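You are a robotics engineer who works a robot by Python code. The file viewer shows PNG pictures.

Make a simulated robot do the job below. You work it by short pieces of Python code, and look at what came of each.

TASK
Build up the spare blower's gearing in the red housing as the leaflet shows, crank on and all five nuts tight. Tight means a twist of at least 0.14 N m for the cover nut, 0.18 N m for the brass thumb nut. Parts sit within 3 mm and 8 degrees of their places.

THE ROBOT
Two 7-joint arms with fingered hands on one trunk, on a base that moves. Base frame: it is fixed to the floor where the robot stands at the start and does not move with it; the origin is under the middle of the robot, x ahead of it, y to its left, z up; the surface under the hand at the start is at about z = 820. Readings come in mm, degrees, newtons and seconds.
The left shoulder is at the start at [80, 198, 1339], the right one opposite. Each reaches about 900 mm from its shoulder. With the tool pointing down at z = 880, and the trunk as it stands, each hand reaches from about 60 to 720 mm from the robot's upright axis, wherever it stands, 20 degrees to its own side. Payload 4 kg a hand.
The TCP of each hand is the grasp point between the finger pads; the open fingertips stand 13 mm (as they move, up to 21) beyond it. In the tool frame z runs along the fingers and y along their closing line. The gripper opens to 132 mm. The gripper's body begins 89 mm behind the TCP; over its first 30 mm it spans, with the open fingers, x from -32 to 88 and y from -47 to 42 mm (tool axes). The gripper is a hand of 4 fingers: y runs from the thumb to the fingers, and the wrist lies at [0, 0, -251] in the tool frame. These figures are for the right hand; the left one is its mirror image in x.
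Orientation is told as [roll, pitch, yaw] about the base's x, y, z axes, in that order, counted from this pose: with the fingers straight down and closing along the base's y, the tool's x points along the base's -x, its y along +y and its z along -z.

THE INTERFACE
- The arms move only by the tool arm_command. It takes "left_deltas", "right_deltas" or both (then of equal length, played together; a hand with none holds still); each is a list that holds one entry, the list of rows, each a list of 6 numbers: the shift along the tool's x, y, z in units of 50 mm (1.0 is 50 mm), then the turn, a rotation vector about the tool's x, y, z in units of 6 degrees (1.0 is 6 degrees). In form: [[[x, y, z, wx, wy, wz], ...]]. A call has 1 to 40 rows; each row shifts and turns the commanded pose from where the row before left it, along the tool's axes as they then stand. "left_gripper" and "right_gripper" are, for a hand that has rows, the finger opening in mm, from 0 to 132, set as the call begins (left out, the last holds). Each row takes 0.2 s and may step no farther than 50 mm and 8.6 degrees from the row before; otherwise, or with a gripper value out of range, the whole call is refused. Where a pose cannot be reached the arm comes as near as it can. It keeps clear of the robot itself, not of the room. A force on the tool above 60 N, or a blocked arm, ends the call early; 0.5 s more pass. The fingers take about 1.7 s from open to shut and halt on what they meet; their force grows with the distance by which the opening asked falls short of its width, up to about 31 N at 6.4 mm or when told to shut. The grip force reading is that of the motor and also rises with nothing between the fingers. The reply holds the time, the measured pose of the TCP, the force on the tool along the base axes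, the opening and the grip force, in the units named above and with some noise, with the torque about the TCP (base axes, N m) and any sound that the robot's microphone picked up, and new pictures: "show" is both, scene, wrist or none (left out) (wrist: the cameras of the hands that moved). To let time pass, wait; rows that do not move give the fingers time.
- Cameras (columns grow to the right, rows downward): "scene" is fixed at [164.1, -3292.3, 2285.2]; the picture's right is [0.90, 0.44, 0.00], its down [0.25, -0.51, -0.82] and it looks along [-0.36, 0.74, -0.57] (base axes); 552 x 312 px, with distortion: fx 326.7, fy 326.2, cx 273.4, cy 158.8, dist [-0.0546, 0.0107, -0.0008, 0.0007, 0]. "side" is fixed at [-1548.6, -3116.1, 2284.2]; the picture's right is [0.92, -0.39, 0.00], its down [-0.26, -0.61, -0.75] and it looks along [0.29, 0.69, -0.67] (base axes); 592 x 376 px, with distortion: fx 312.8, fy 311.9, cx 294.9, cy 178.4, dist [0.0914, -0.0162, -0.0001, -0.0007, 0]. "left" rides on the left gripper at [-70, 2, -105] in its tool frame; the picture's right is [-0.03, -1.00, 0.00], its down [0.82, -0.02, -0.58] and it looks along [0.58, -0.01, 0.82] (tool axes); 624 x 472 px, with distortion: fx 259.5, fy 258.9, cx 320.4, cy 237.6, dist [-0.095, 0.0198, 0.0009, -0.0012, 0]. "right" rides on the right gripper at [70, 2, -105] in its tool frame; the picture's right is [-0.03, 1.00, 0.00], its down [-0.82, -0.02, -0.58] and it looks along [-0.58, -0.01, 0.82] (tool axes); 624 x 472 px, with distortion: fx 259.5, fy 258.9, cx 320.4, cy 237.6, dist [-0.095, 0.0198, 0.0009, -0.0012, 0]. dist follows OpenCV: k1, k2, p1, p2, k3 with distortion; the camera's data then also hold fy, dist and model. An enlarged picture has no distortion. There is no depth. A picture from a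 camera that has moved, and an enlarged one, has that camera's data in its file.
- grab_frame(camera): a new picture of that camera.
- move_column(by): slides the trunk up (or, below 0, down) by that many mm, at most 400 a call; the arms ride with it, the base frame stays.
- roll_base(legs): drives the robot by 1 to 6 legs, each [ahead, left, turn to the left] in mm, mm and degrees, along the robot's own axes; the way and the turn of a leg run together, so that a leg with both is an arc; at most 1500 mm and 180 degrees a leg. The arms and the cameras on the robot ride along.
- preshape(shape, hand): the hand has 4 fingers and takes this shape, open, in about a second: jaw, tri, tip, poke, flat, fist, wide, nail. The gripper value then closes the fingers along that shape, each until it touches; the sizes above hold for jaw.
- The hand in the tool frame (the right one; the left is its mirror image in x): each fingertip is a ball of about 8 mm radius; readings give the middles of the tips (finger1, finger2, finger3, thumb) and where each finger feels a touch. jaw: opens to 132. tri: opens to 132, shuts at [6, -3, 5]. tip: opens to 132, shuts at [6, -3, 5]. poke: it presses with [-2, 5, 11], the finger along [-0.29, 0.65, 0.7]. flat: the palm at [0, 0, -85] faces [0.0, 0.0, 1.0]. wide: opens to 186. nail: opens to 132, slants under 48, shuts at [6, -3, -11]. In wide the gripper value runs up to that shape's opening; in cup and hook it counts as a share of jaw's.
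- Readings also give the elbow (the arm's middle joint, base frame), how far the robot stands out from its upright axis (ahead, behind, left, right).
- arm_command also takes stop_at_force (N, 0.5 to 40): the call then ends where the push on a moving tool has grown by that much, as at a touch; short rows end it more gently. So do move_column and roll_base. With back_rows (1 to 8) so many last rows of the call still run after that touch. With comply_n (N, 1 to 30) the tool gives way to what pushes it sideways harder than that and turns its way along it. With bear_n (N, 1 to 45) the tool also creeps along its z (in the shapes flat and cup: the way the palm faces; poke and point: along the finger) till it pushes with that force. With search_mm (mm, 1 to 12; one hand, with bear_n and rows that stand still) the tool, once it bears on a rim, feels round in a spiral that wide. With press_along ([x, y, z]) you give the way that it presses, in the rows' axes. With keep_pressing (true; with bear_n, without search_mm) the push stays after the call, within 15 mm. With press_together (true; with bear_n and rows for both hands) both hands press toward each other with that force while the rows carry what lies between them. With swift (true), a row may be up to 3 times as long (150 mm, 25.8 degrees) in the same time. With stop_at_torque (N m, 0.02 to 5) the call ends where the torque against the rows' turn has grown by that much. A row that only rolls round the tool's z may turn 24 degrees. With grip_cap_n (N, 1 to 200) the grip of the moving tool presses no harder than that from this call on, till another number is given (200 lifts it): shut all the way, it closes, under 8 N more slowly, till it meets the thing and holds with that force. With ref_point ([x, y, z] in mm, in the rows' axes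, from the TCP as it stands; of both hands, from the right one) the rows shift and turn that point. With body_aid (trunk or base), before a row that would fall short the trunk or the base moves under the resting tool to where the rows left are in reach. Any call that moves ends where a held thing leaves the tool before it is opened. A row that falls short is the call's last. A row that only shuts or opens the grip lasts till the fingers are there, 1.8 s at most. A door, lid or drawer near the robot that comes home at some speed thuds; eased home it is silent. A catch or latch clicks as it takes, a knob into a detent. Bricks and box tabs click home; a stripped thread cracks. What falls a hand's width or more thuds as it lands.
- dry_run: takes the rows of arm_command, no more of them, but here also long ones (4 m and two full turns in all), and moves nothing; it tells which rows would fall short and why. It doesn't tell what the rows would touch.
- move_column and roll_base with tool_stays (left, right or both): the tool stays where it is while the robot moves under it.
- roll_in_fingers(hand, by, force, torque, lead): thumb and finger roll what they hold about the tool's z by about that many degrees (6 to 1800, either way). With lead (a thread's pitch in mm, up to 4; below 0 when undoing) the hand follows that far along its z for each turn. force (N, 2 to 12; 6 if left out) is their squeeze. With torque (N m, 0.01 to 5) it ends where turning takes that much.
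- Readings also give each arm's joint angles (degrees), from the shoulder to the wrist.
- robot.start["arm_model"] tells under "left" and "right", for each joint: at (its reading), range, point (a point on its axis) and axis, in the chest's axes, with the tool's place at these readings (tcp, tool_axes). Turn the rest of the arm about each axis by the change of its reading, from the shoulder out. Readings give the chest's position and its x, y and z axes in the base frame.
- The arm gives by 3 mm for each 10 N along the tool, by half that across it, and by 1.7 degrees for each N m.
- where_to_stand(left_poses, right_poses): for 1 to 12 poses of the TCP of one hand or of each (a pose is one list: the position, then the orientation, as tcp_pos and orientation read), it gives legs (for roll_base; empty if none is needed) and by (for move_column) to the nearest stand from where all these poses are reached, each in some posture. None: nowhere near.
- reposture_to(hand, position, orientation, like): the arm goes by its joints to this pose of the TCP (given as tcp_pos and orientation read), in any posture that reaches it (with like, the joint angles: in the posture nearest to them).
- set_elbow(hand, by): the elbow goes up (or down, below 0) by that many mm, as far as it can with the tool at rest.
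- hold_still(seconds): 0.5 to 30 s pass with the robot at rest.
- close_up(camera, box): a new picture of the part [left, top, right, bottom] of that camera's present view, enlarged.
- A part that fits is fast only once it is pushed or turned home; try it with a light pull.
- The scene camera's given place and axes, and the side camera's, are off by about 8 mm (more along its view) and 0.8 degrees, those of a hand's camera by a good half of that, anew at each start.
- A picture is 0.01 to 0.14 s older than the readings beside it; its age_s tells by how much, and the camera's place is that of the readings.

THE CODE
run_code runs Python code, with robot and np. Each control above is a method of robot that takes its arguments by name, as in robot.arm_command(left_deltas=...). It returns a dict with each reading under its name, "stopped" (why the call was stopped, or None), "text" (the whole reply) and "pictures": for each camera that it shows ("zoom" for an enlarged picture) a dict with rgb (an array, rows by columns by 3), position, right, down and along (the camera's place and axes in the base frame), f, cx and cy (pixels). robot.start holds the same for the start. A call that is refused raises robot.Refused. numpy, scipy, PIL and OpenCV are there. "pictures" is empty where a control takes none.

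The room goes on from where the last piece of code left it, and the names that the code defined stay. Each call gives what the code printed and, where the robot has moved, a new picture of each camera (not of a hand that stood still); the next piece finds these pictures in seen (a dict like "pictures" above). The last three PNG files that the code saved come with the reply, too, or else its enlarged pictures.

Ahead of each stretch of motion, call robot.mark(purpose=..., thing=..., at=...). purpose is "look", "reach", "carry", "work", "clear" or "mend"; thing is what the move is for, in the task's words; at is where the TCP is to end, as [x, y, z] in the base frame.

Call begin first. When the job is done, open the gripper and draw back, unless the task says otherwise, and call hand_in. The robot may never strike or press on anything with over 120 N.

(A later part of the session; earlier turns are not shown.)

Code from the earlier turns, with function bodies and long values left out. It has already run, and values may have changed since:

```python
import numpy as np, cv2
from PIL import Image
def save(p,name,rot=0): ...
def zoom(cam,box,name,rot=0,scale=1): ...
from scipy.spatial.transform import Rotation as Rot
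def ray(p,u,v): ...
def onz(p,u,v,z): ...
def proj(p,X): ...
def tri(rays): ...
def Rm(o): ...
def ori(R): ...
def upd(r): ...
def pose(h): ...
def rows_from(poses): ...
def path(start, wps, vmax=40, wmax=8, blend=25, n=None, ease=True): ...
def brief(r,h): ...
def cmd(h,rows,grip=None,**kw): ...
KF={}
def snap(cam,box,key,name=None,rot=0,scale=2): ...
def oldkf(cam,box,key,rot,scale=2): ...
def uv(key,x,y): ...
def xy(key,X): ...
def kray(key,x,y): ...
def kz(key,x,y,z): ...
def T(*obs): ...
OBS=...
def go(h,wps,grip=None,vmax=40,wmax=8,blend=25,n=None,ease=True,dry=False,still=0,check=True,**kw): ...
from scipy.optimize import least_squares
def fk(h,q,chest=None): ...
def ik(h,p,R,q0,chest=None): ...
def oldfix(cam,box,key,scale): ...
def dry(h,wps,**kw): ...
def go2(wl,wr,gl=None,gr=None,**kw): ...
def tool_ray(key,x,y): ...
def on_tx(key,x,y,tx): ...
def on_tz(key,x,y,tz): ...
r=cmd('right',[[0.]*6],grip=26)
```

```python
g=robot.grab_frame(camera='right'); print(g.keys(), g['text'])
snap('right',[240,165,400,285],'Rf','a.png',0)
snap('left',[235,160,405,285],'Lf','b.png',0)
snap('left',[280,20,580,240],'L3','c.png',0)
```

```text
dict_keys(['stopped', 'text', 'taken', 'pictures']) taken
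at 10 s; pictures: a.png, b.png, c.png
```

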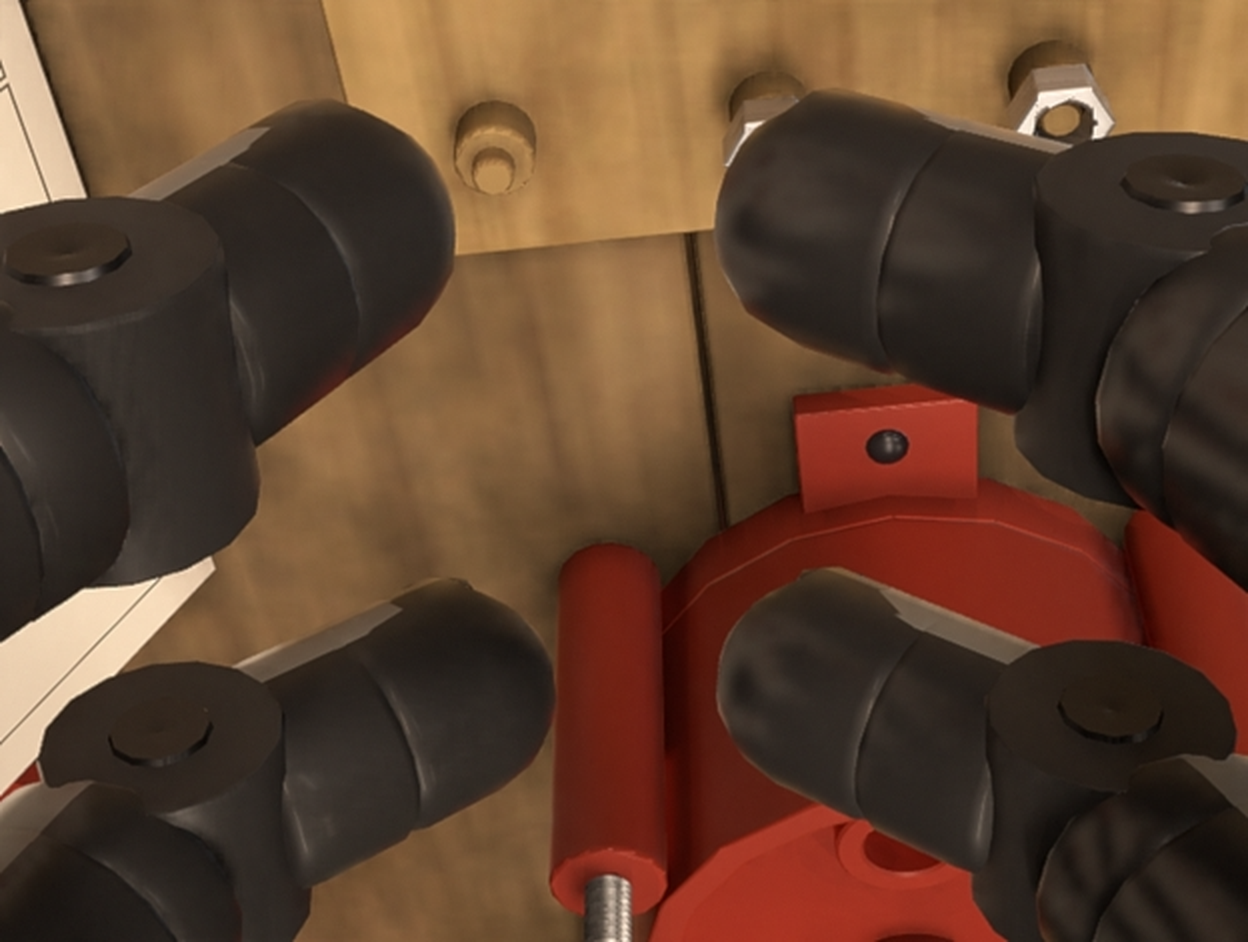

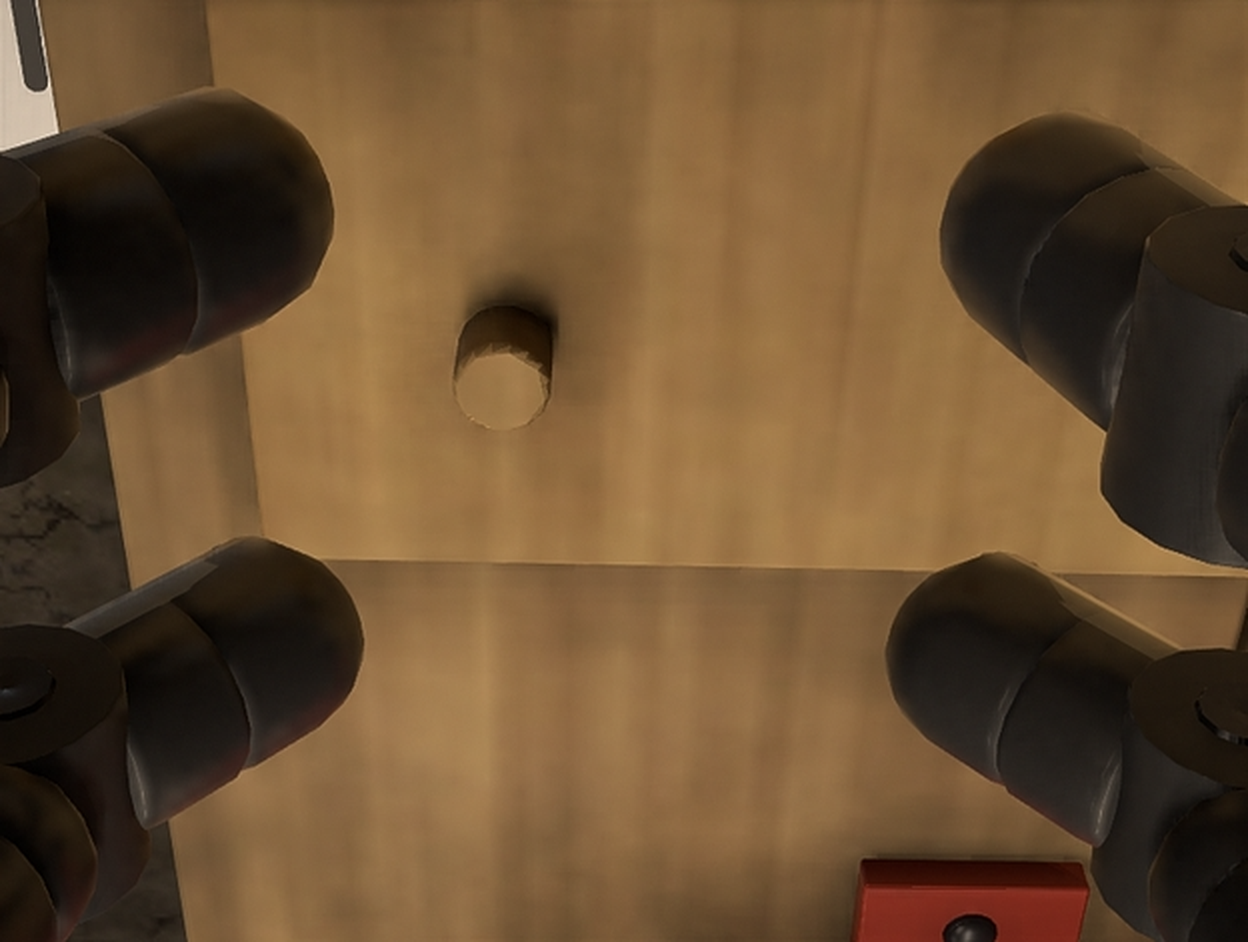

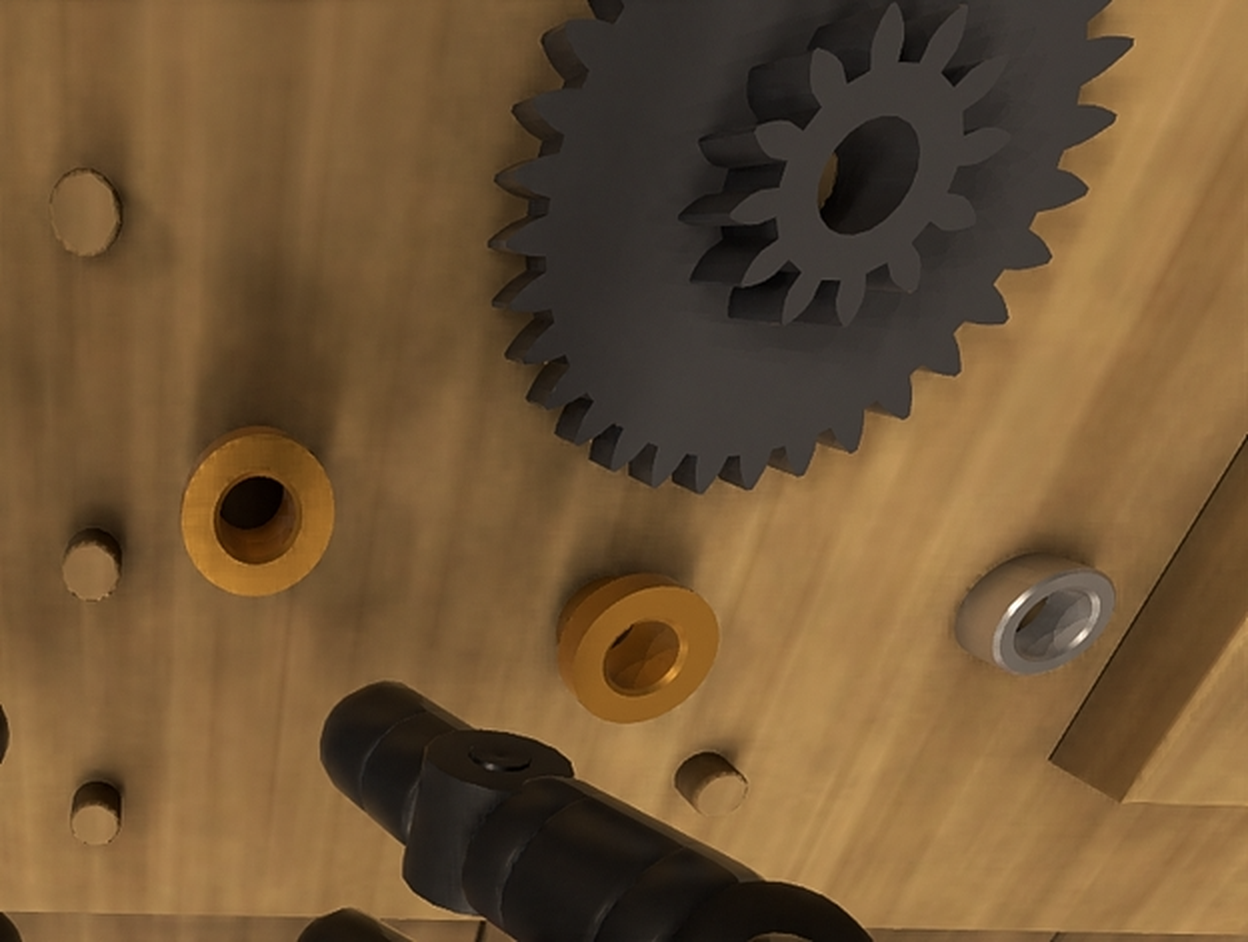

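```python
def add(k,*o): OBS.setdefault(k,[]).extend(o)
OBS.pop('rimL',None)
add('boss1',('h3',646,307));add('boss2',('h3',650,440));add('studNR',('h3',359,382));add('studFR',('h3',882,346));add('studNL',('h3',388,53))
add('studFL',('h0',342,283),('h3',845,30));add('screwR',('h1',1100,573),('h2',1121,623),('h3',666,747),('n3',611,64),('n1',51,405))
add('earNL',('h0',299,289),('h3',1062,175));add('earNR',('h3',1228,465))
add('nut1',('n3',188,405));add('peg1',('n3',250,343));add('thumb',('n3',513,491));add('nbNL',('n3',168,294));add('nbNR',('n3',80,728))
add('nut2',('n1',430,451),('n3',476,314));add('nut3',('n1',373,281),('n3',699,289));add('nut4',('n1',505,261),('n3',763,473));add('peg4',('n1',326,147),('n3',917,273))
add('nbFL',('n1',218,119),('n3',999,210));add('nbFR',('n1',533,101),('n3',1098,604))
add('pegA',('L1',980,538),('L3',95,824));add('pegB',('L1',824,533),('L3',91,570));add('pegC',('L1',667,529),('L3',84,212));add('pegD',('L1',1012,305))
add('bushB',('L1',808,448),('L3',257,517));add('bushC',('L1',504,534));add('cgear',('L1',666,91),('L3',868,175))
add('pegE',('p1',407,447),('L3',721,794));add('steel',('p1',382,364),('L3',1054,622),('h3',916,11));add('pbNR',('L1',1033,614))
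add('cov1',('L2',1052,635));add('earFL',('L2',1192,592));add('screwL',('h0',242,636),('L2',720,562))
add('black',('L0',330,271),('L1',351,464));add('peg5',('L0',135,347),('L1',190,515))
GROUP={'h0':0,'p0':0,'n0':0,'h1':1,'n1':1,'p1':1,'h2':2,'h3':3,'n3':3,'Rf':3,'R4':3,'L0':4,'L1':5,'L2':6,'L3':6,'Lf':6}
PRE={0,1,4}
TIPS=[('Lf',211,211,[-18.1,28.6,4.6]),('Lf',1063,236,[-18.5,-28.5,5.3]),('Lf',258,641,[18.3,29.6,5.2]),('Lf',992,656,[18.5,-29.7,4.9]),
('Rf',322,229,[18.1,-19.1,4.1]),('Rf',849,223,[18.4,15.7,2.7]),('Rf',441,691,[-18.2,-14.9,4.7]),('Rf',832,682,[-18.3,15.1,3.2])]
NOM={}
for h,keys in (('left',['L0','L1','L2']),('right',['h0','h1','h2','h3'])):
    ps=[];Rs=[]
    for k in keys:
        p,R=KF[k]['tcp'];ps.append(R.T@(np.array(KF[k]['position'])-p));Rs.append(R.T@np.array([KF[k][a] for a in('right','down','along')]).T)
        print(k,ps[-1],np.round(Rs[-1].T.ravel(),4))
```

```text
L0 [ -69.91    3.39 -107.02] [-0.03 -1.   -0.    0.82 -0.02 -0.58  0.58 -0.02  0.82]
L1 [ -68.63    1.48 -105.84] [-0.02 -1.   -0.    0.82 -0.02 -0.58  0.58 -0.01  0.82]
L2 [ -68.78    2.12 -106.18] [-0.02 -1.   -0.    0.82 -0.02 -0.58  0.58 -0.01  0.82]
h0 [  69.9    2.8 -106.9] [-0.03  1.    0.   -0.82 -0.02 -0.58 -0.58 -0.02  0.82]
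h1 [  68.83    2.37 -107.24] [-0.02  1.   -0.   -0.82 -0.02 -0.57 -0.57 -0.01  0.82]
h2 [  69.53    3.83 -107.16] [-0.03  1.    0.   -0.82 -0.02 -0.58 -0.58 -0.02  0.82]
h3 [  67.77    2.17 -106.09] [-0.03  1.   -0.   -0.82 -0.02 -0.58 -0.58 -0.01  0.82]
at 10 s; pictures: none, as the robot has not moved
```

```python
for k in('L2','L3','Lf','f0','h3','n3','R4','Rf'): print(k,KF[k]['position'],np.array(KF[k]['along'])*1000,KF[k]['tcp'][0])
def camRaw(k):
    p=KF[k]
    if 'raw' not in p: p['raw']=(np.array(p['position'],float),np.array([p[a] for a in('right','down','along')],float).T)
    return p['raw']
def norm_uv(k,x,y):
    p=KF[k];u,v=uv(k,x,y);return np.array([(u-p['cx'])/p['f'],(v-p['cy'])/p['f']])
CAL={'left':np.zeros(6),'right':np.zeros(6)};PTS={}
def rv(w): return Rot.from_rotvec(np.radians(w)).as_matrix()
def BA(sp=0.4,sa=0.08,verbose=True):
    names=[k for k,o in OBS.items() if len({GROUP[a[0]] for a in o})>=2]
    G=sorted(set(GROUP.values()));gi={g:i for i,g in enumerate(G)}
    ob=[(i,a[0],norm_uv(*a)) for i,k in enumerate(names) for a in OBS[k]]
    tp=[(a[0],norm_uv(*a[:3]),np.array(a[3])) for a in TIPS]
    keys=sorted({o[1] for o in ob}|{t[0] for t in tp})
    X0=np.array([PTS.get(k,T(*OBS[k])[0]) for k in names])
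    def cams(x):
        cal={'left':x[0:6],'right':x[6:12]};sh=x[12:15];ge=x[15:15+6*len(G)].reshape(-1,6);out={}
        for k in keys:
            o,R=camRaw(k);c=cal[KF[k]['hand']];e=ge[gi[GROUP[k]]]
            o2=o+R@c[:3];R2=R@rv(c[3:]);o3=o2+e[:3];R3=rv(e[3:])@R2
            if GROUP[k] in PRE: Rz=rv([0,0,sh[2]]);o3=Rz@o3+[sh[0],sh[1],0];R3=Rz@R3
            out[k]=(o3,R3,o2,R2)
        return out
    def f(x):
        C=cams(x);X=x[15+6*len(G):].reshape(-1,3);res=[]
        for i,k,n in ob:
            o,R=C[k][:2];q=R.T@(X[i]-o);res+=list((q[:2]/q[2]-n)*KF[k]['f']*2/2.0)
        for k,n,t in tp:
            o,R=C[k][2:];p,Rt=KF[k]['tcp'];q=R.T@(p+Rt@t-o);res+=list((q[:2]-n*q[2])/0.8)
        ge=x[15:15+6*len(G)].reshape(-1,6);w=np.array([[4 if g in(2,5) else 1] for g in G])
        return np.r_[res,x[0:3]/4,x[3:6]/.45,x[6:9]/4,x[9:12]/.45,x[12:14]/2,x[14]/.2,(ge[:,:3]/sp/w).ravel(),(ge[:,3:]/sa/w).ravel()]
    x0=np.r_[CAL['left'],CAL['right'],np.zeros(3+6*len(G)),X0.ravel()]
    s=least_squares(f,x0,loss='soft_l1');x=s.x
    CAL['left']=x[:6];CAL['right']=x[6:12];C=cams(x)
    for k in keys:
        o,R=C[k][:2];KF[k]['position']=o;KF[k]['right'],KF[k]['down'],KF[k]['along']=R.T
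    for i,k in enumerate(names): PTS[k]=x[15+6*len(G)+3*i:][:3]
    if verbose:
        print('cal',CAL,'shift',x[12:15]);print(x[15:15+6*len(G)].reshape(-1,6))
        r=s.fun[:2*len(ob)].reshape(-1,2)*2;print('rms px',r.std())
        for (i,k,n),e in zip(ob,r):
            if np.abs(e).max()>4: print('  big',names[i],k,e)
        print('tips',s.fun[2*len(ob):2*len(ob)+2*len(tp)]*.8)
        for k in names: print(k,PTS[k])
BA()
```

```text
L2 [ 404.4  174.8 1008.6] [  14.  -576.3 -817.2] [406.4 106.2 902.3]
L3 [ 404.5  174.8 1008.5] [  13.7 -576.1 -817.3] [406.4 106.3 902.1]
Lf [ 404.5  174.8 1008.5] [  13.7 -576.1 -817.3] [406.4 106.3 902.1]
f0 [ 404.4  174.8 1008.6] [  14.  -576.3 -817.2] [406.4 106.2 902.3]
h3 [ 477.7 -481.6 1087.2] [  79.3  705.3 -704.4] [ 487.8 -397.   994.5]
n3 [ 477.7 -481.6 1087.2] [  79.3  705.3 -704.4] [ 487.8 -397.   994.5]
R4 [ 477.8 -481.6 1087.1] [  79.3  705.6 -704.1] [ 487.8 -396.9  994.5]
Rf [ 477.8 -481.6 1087.1] [  79.3  705.6 -704.1] [ 487.8 -396.9  994.5]
cal {'left': array([-0.51, -0.53, -6.3 , -0.8 ,  0.11,  0.32]), 'right': array([ 0.52, -0.88, -5.87,  0.12, -0.21,  0.2 ])} shift [ 1.13 -0.46 -0.03]
[[-0.1  -0.07  0.03  0.01  0.01  0.03]
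 [ 0.22  0.14  0.34  0.01 -0.09 -0.05]
 [ 0.84  0.42 -0.1   0.11 -0.   -0.2 ]
 [-0.06 -0.1  -0.28 -0.05 -0.    0.03]
 [-0.06 -0.09 -0.16 -0.01  0.01 -0.01]
 [ 1.08  0.18  1.09 -0.01 -0.09  0.13]
 [-0.09  0.08  0.04  0.    0.   -0.01]]
rms px 0.7445985157174845
tips [ 0.09  0.65 -0.21 -0.73 -0.53  0.22  0.81  0.17 -1.11  0.23  0.81 -0.03 -1.28 -0.82  0.17  0.15]
boss1 [457.72 -92.49 845.65]
boss2 [ 457.77 -157.34  845.53]
studNL [394.01 -55.63 909.03]
studNR [ 404.24 -215.71  909.2 ]
studFR [ 511.84 -215.85  909.21]
cov1 [662.14 -57.72 847.28]
cov2 [ 664.   -122.88  846.17]
cov3 [ 665.7  -175.31  845.7 ]
earNR [ 607.98 -181.6   842.22]
earFR [ 718.53 -181.6   840.28]
earFL [726.35 -21.95 841.88]
thumb [ 439.94 -357.41  841.35]
nut1 [ 379.02 -329.87  834.09]
peg1 [ 390.55 -321.34  839.24]
nbNR [ 369.09 -382.83  827.63]
nbNL [ 368.63 -299.77  826.99]
cgear [498.1  186.48 853.55]
bushA [409.69  99.19 848.25]
bushB [421.53 141.15 847.97]
bushC [394.25 232.61 847.09]
pegA [393.01  77.1  836.83]
pegB [393.26 129.03 836.01]
pegC [393.54 180.78 836.1 ]
pegD [457.77  86.54 836.31]
shaft2 [616.53 195.75 912.56]
bushD [677.14 300.88 861.93]
pbNR [363.21  46.03 827.07]
boss3 [ 457.56 -209.57  846.26]
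studFL [521.86 -55.48 908.92]
screwR [ 458.05 -248.72  826.68]
earNL [598.11 -20.9  841.71]
nut2 [ 432.52 -321.47  841.6 ]
nut3 [ 474.06 -321.21  841.75]
nut4 [ 482.73 -355.61  834.11]
peg4 [ 515.67 -321.32  839.52]
nbFL [ 537.   -300.47  828.01]
nbFR [ 537.16 -383.    827.8 ]
pegE [522.81  86.58 837.58]
steel [569.79 123.84 839.55]
screwL [457.54 -16.79 827.61]
black [411.26 280.49 836.06]
peg5 [393.59 337.34 833.09]
at 10 s; pictures: none, as the robot has not moved
```

```python
def fixcam(k,like=None):
    o,R=camRaw(k);c=CAL[KF[k]['hand']];o=o+R@c[:3];R=R@rv(c[3:]);KF[k]['position']=o;KF[k]['right'],KF[k]['down'],KF[k]['along']=R.T
_snap=snap
def snap(cam,box,key,name=None,rot=0,scale=2):
    p=_snap(cam,box,key,name,rot,scale)
    if cam in('left','right'): fixcam(key)
    return p
from PIL import ImageDraw
def circ(c,r,n=72,R=np.eye(3)):
    a=np.linspace(0,2*np.pi,n+1);return np.array(c)+np.stack([r*np.cos(a),r*np.sin(a),0*a],1)@R.T
def draw(key,name,lines=(),pts=(),crop=None,mag=1,gamma=1):
    p=KF[key];rgb=p['rgb']
    if gamma!=1: rgb=(255*(rgb/255.)**gamma).astype(np.uint8)
    im=Image.fromarray(rgb)
    if p['rot']: im=im.rotate(p['rot'],expand=True)
    s=p['scale']*mag;im=im.resize((int(im.width*s),int(im.height*s)),Image.LANCZOS);d=ImageDraw.Draw(im)
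    cols=['lime','cyan','yellow','magenta','white']
    for i,L in enumerate(lines): d.line([tuple((q+.5)*mag-.5) for q in xy(key,L)],fill=cols[i%5],width=1)
    for P in pts:
        u,v=(xy(key,P)+.5)*mag-.5;d.line([(u-5,v),(u+5,v)],fill='lime');d.line([(u,v-5),(u,v+5)],fill='lime')
    if crop: im=im.crop([c*mag for c in crop])
    im.save(name)
print('rim',T(('h0',503,327),('h2',536,310),('h1',583,297)),'post',T(('h3',881,412),('h2',982,313),('h1',977,296)))
inner=[(91,682),(115,590),(190,468),(527,329),(880,343),(952,354),(1010,410),(1042,450),(1052,510),(1047,575),(1003,668),(945,721),(865,757),(335,853),(188,853),(105,790)]
for u in inner: print(u,kz('h2',*u,890))
print('h3',[kz('h3',*u,890) for u in [(411,190),(425,390),(447,425),(489,455),(553,472),(636,477),(722,460),(783,425),(815,388),(832,345),(838,165)]])
print('boss',kz('h3',596,307,845.7),kz('h3',696,307,845.7),kz('h3',614,307,845.7),kz('h3',677,307,845.7),'floor',kz('h3',648,374,832),kz('h3',648,374,830))
print('flange',kz('L3',181,517,848),kz('L3',334,517,848),kz('L3',213,519,848),kz('L3',301,519,848),'A',kz('L3',641,655,848))
snap('right',[305,315,409,380],'b0','a.png',180)
snap('side',[335,55,375,80],'x','b.png',0,3)
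```

```text
rim (array([522.44, -99.09, 891.47]), [0.27, 1.01, 1.15]) post (array([ 511.89, -216.09,  892.96]), [0.33, 0.23, 0.52])
(91, 682) [435.55 -37.62 890.  ]
(115, 590) [454.4  -31.76 890.  ]
(190, 468) [482.81 -32.65 890.  ]
(527, 329) [517.63 -98.76 890.  ]
(880, 343) [ 506.3  -189.79  890.  ]
(952, 354) [ 501.51 -208.04  890.  ]
(1010, 410) [ 484.07 -221.78  890.  ]
(1042, 450) [ 472.72 -228.66  890.  ]
(1052, 510) [ 457.62 -229.77  890.  ]
(1047, 575) [ 442.97 -227.52  890.  ]
(1003, 668) [ 424.79 -217.33  890.  ]
(945, 721) [ 415.88 -205.77  890.  ]
(865, 757) [ 410.73 -190.76  890.  ]
(335, 853) [402.23 -97.88 890.  ]
(188, 853) [404.16 -71.87 890.  ]
(105, 790) [415.59 -51.4  890.  ]
h3 [array([400.18, -98.28, 890.  ]), array([ 411.58, -191.75,  890.  ]), array([ 417.46, -205.66,  890.  ]), array([ 427.16, -217.61,  890.  ]), array([ 440.89, -225.17,  890.  ]), array([ 458.25, -229.01,  890.  ]), array([ 476.49, -225.42,  890.  ]), array([ 490.36, -214.64,  890.  ]), array([ 498.62, -201.71,  890.  ]), array([ 504.18, -185.12,  890.  ]), array([514.81, -98.55, 890.  ])]
boss [443.58 -90.35 845.7 ] [472.72 -93.96 845.7 ] [448.82 -91.   845.7 ] [467.18 -93.27 845.7 ] floor [ 457.06 -106.33  832.  ] [ 456.91 -103.39  830.  ]
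flange [409.   141.02 848.  ] [433.95 141.47 848.  ] [414.23 140.81 848.  ] [428.6  141.07 848.  ] A [491.45 119.37 848.  ]
at 10 s; pictures: a.png, b.png
```

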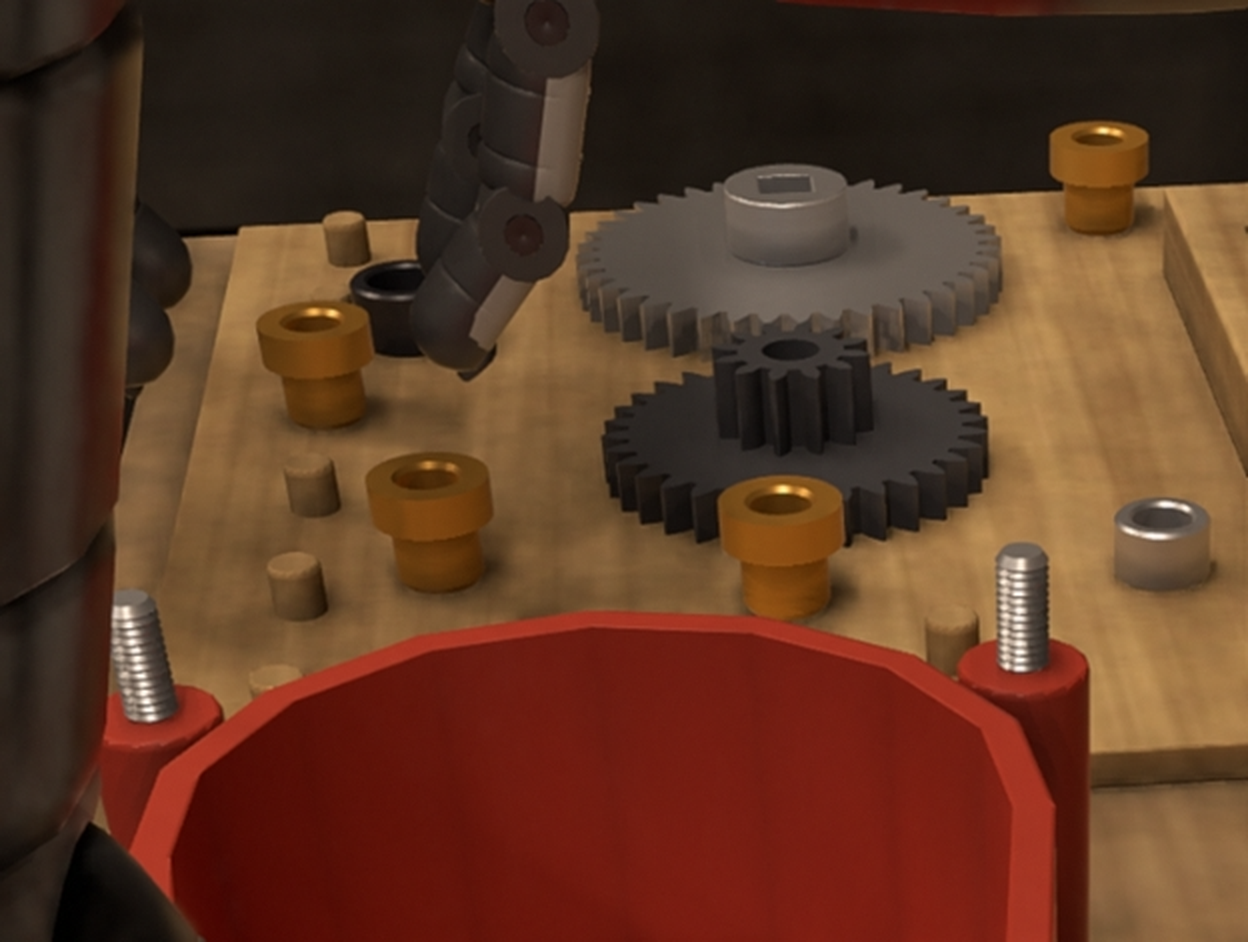

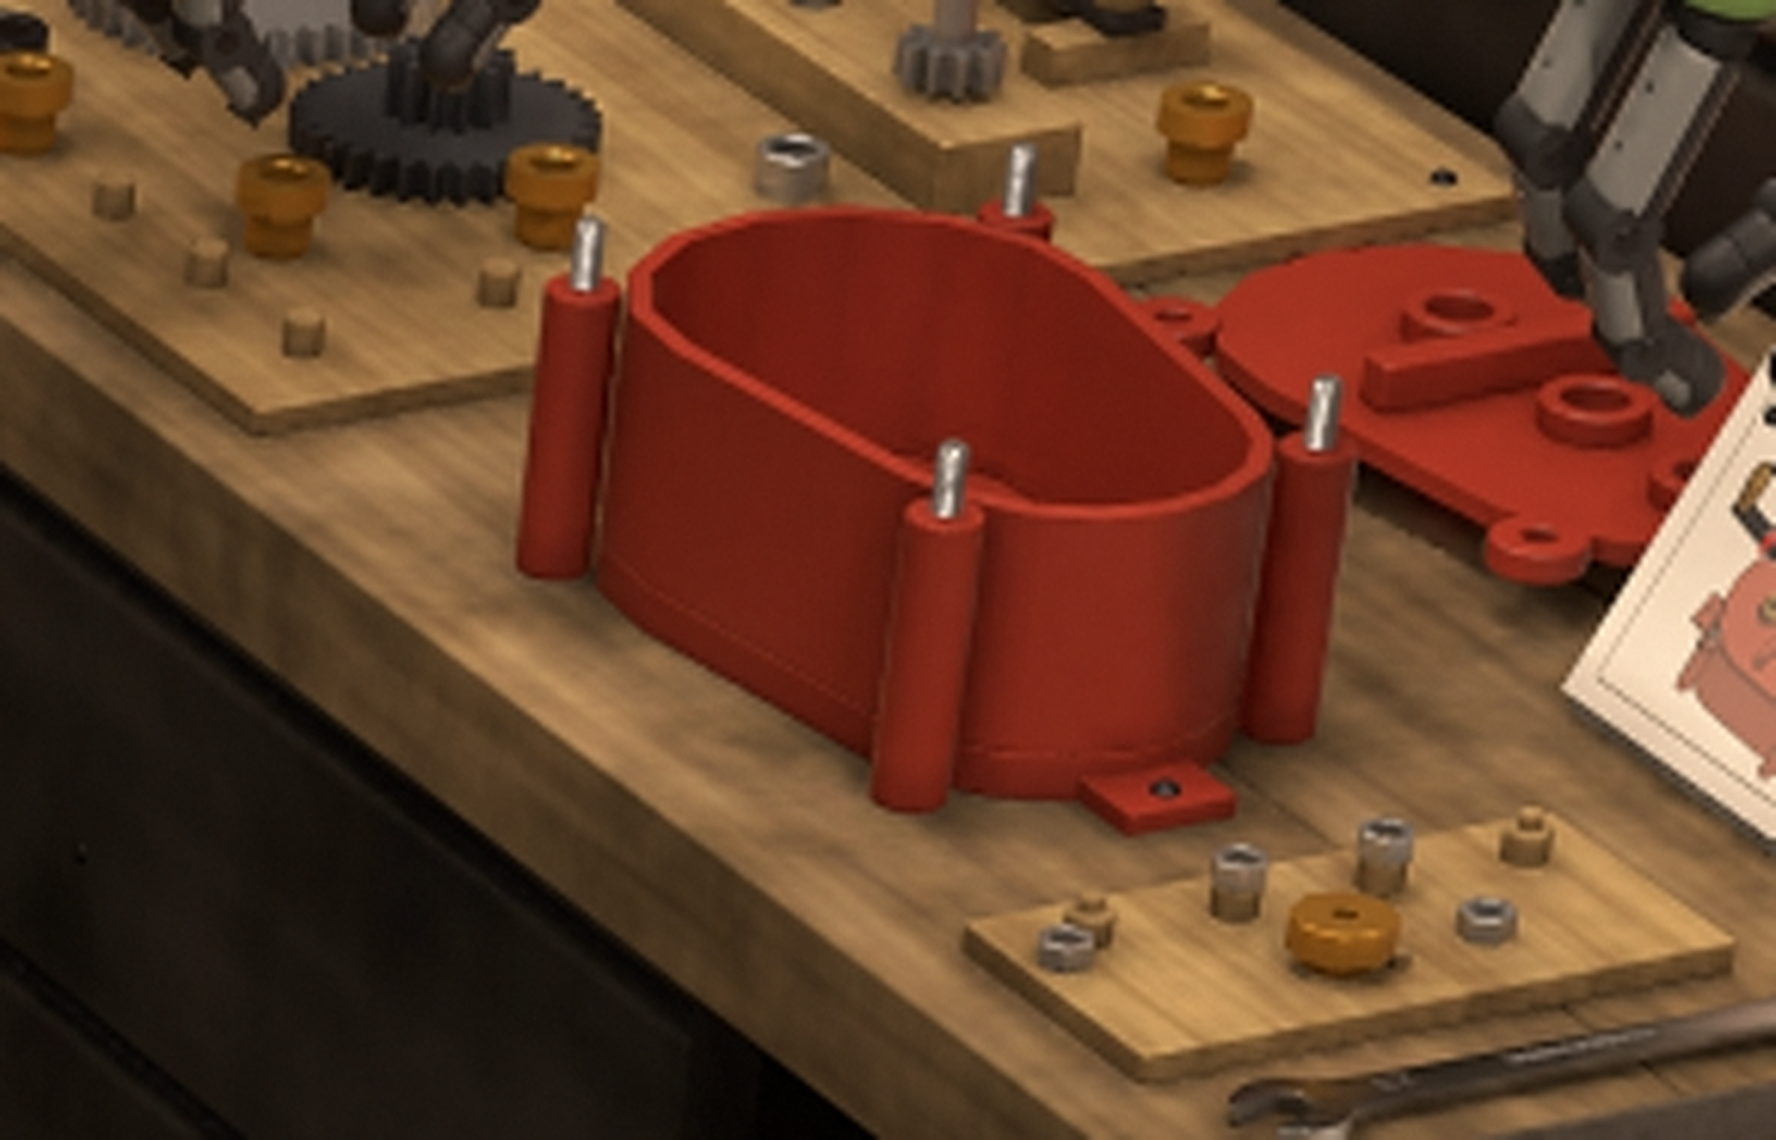

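```python
def ony(key,x,y,Y):
    o,d=kray(key,x,y);return o+d*(Y-o[1])/d[1]
pL,RL=pose('left')
for n,u,Y in [('tip',(452,328),88),('DIP',(523,235),79),('DIPo',(569,235),79),('PIP',(546,18),78),('PIPo',(598,18),78)]:
    print(n,RL.T@(ony('b0',*u,Y)-pL))
fixcam('R4');fixcam('f0')
for tx in (26,27,28):
  print(tx,[ (n,on_tx('R4',*u,tx)[1:]) for n,u in [('DIP',(762,388)),('PIP',(881,455)),('PIPo',(934,465)),('tDIP',(506,404))]])
for n,u,tx in [('DIP',(746,505),-9),('DIP',(529,516),-9)]: print(n,on_tx('R4',*u,tx))
for tx in (-26,-27,-28):
  print(tx,[ (n,on_tx('L2',*u,tx)[1:]) for n,u in [('DIP',(460,381)),('PIP',(352,455)),('PIPo',(298,462)),('tDIP',(800,396))]])
snap('right',[345,345,400,400],'b1','a.png',180)
snap('scene',[430,92,470,120],'x','c.png',0,3)
```

```text
tip [ 18.26 -28.     6.42]
DIP [ 27.21 -43.04 -11.41]
DIPo [ 27.19 -50.95 -11.09]
PIP [ 28.13 -51.18 -44.97]
PIPo [ 28.12 -59.72 -44.68]
26 [('DIP', array([31.03, -9.82])), ('PIP', array([ 45.82, -39.97])), ('PIPo', array([ 53.43, -43.59])), ('tDIP', array([-28.58, -14.6 ]))]
27 [('DIP', array([ 30.42, -12.01])), ('PIP', array([ 44.89, -41.5 ])), ('PIPo', array([ 52.33, -45.04])), ('tDIP', array([-27.9 , -16.68]))]
28 [('DIP', array([ 29.81, -14.19])), ('PIP', array([ 43.95, -43.03])), ('PIPo', array([ 51.23, -46.49])), ('tDIP', array([-27.22, -18.77]))]
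DIP [ -9.    30.93 -10.18]
DIP [ -9.   -29.44 -12.78]
-26 [('DIP', array([43.41, -8.78])), ('PIP', array([ 53.1 , -41.17])), ('PIPo', array([ 61.35, -43.63])), ('tDIP', array([-36.91, -13.83]))]
-27 [('DIP', array([ 42.55, -10.96])), ('PIP', array([ 52.02, -42.66])), ('PIPo', array([ 60.1 , -45.07])), ('tDIP', array([-36.06, -15.9 ]))]
-28 [('DIP', array([ 41.68, -13.14])), ('PIP', array([ 50.95, -44.14])), ('PIPo', array([ 58.85, -46.51])), ('tDIP', array([-35.22, -17.97]))]
at 10 s; pictures: a.png, c.png
```

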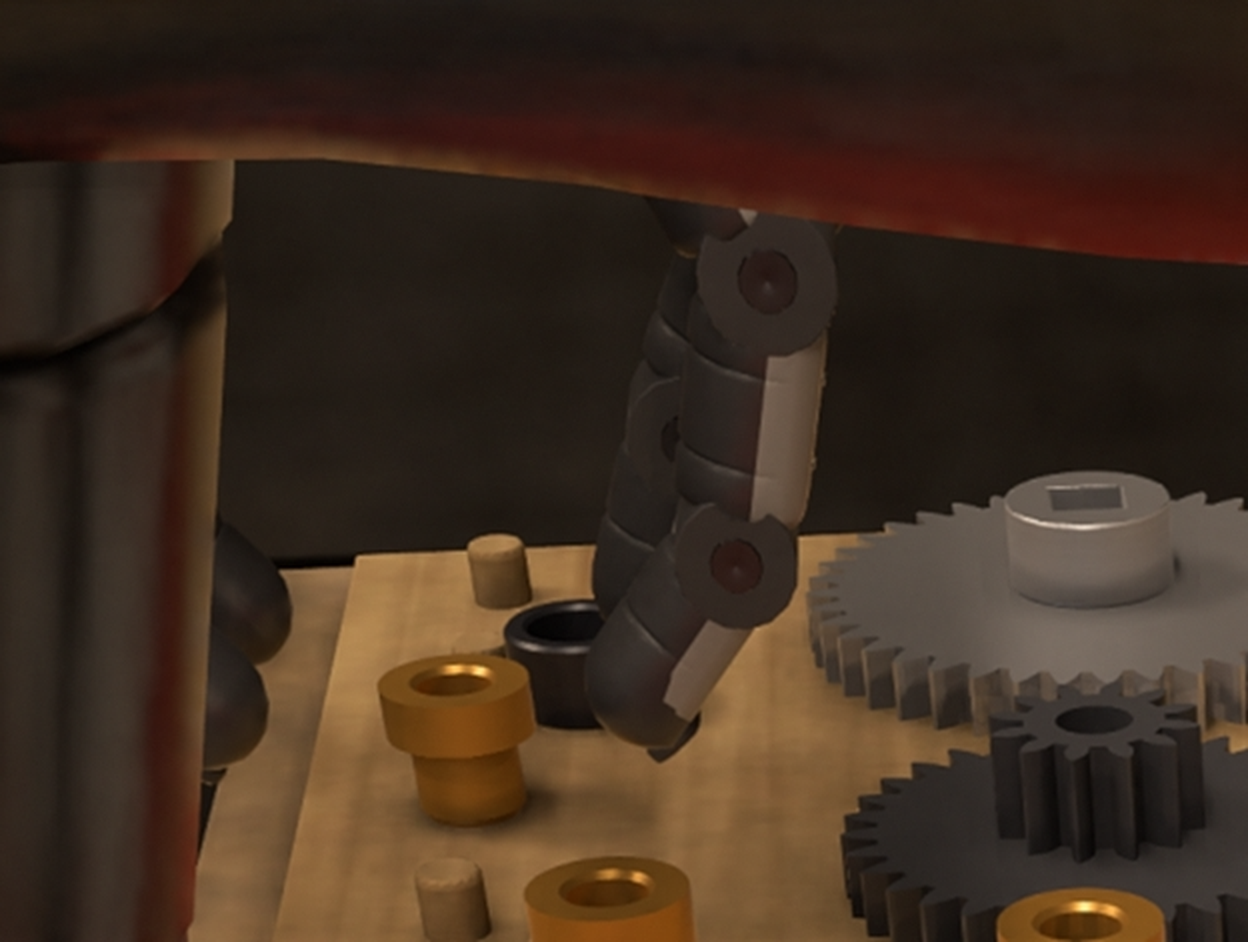

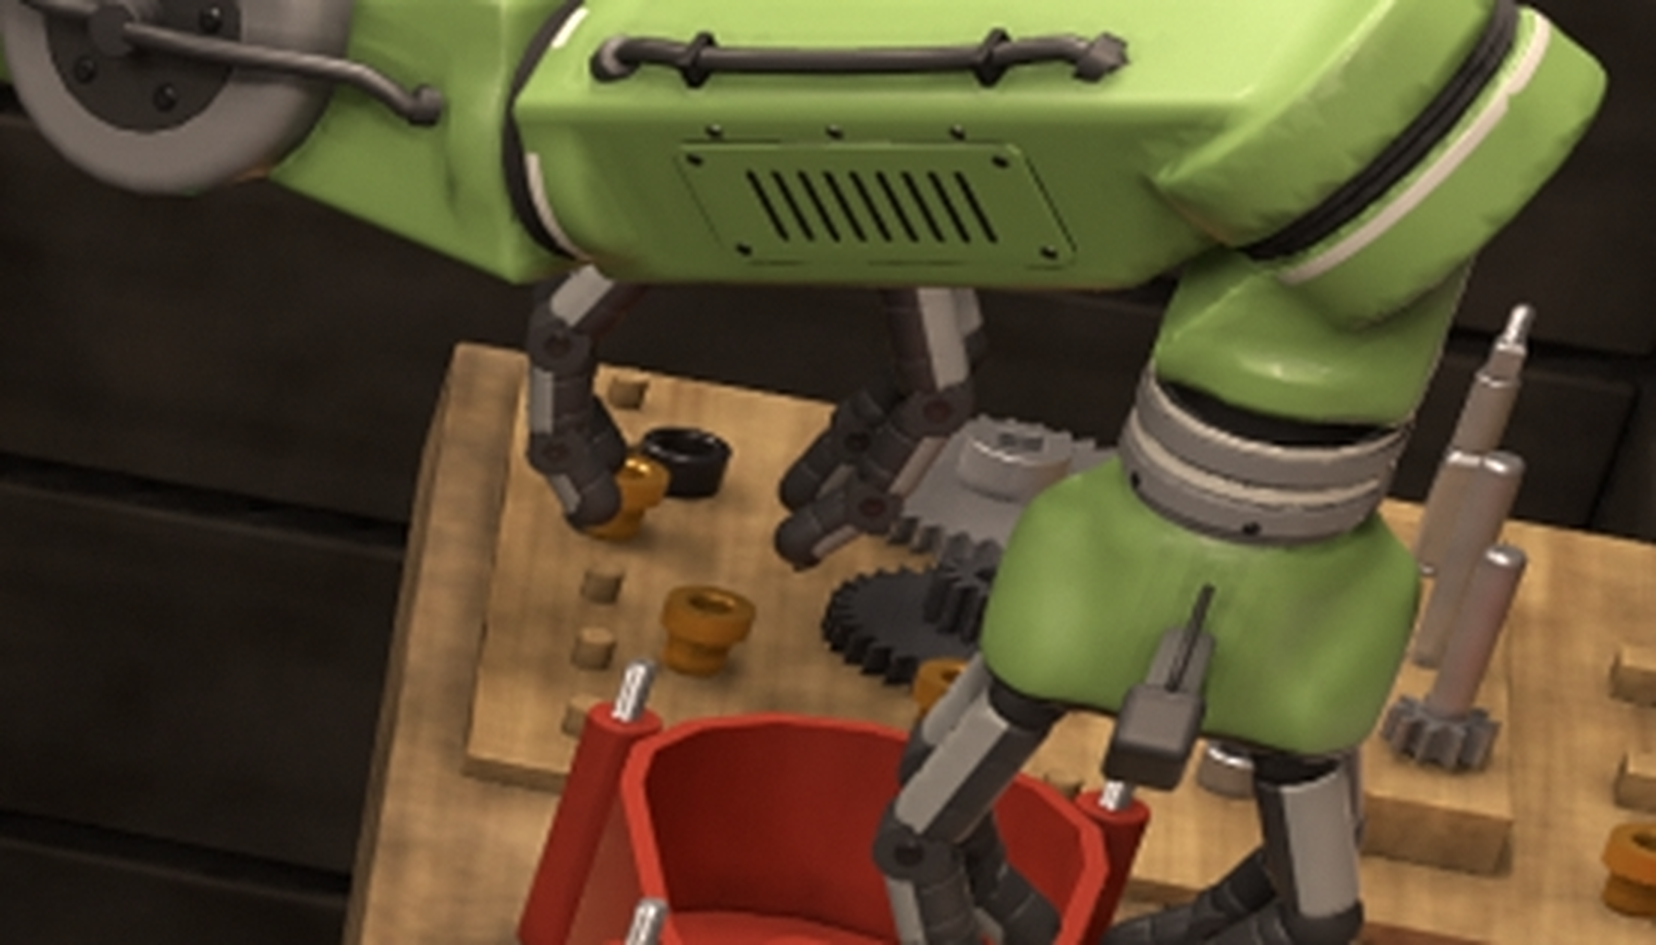

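```python
HX=457.7;BY=[-92.5,-157.4,-209.6]
def wall(R1=59,R2=47.5,yc=-183.5,z=892):
    al=np.arcsin((R1-R2)/(BY[0]-yc))
    a=np.linspace(-al,np.pi+al,40);b=np.linspace(np.pi+al,2*np.pi-al,40)
    P=np.r_[np.c_[HX+R1*np.cos(a),BY[0]+R1*np.sin(a)],np.c_[HX+R2*np.cos(b),yc+R2*np.sin(b)]];P=np.r_[P,P[:1]]
    return np.c_[P,np.full(len(P),z)]
L=[wall()]+[circ([HX,y,845.7],r) for y in BY for r in(9.3,14.5)]
draw('h2','a.png',L);draw('h3','b.png',L,crop=(320,0,950,520),mag=2)
def finger(a,thumb=False):
    if thumb: return np.array([[a,5],[28+(a-19)*.85,-16.3],[41+(a-19)*.55,-50],[33,-95]])
    return np.array([[a,5],[30.4+(a-15.5)*.93,-11.5],[44.5+(a-15.5)*.52,-42.5],[33,-95]])
def fpts(a_far,a_near,h='left'):
    out=[];rad=[];sx=1 if h=='left' else -1
    for tx,s,a,th in [(18*sx,1,a_far,0),(18*sx,-1,a_far,0),(-18*sx,1,a_near,0),(-18*sx,-1,a_near,1)]:
        F=finger(a,th)
        for i,r_ in enumerate((8,8.6,9.5)):
            for t in np.linspace(0,1,14): q=F[i]*(1-t)+F[i+1]*t;out.append([tx,s*q[0],q[1]]);rad.append(r_)
    return np.array(out),np.array(rad)
from matplotlib.path import Path as MP
```

```text
Traceback (most recent call last):
  File "code23", line 19, in <module>
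    from matplotlib.path import Path as MP
ModuleNotFoundError: No module named 'matplotlib'
at 10 s; pictures: a.png, b.png
```

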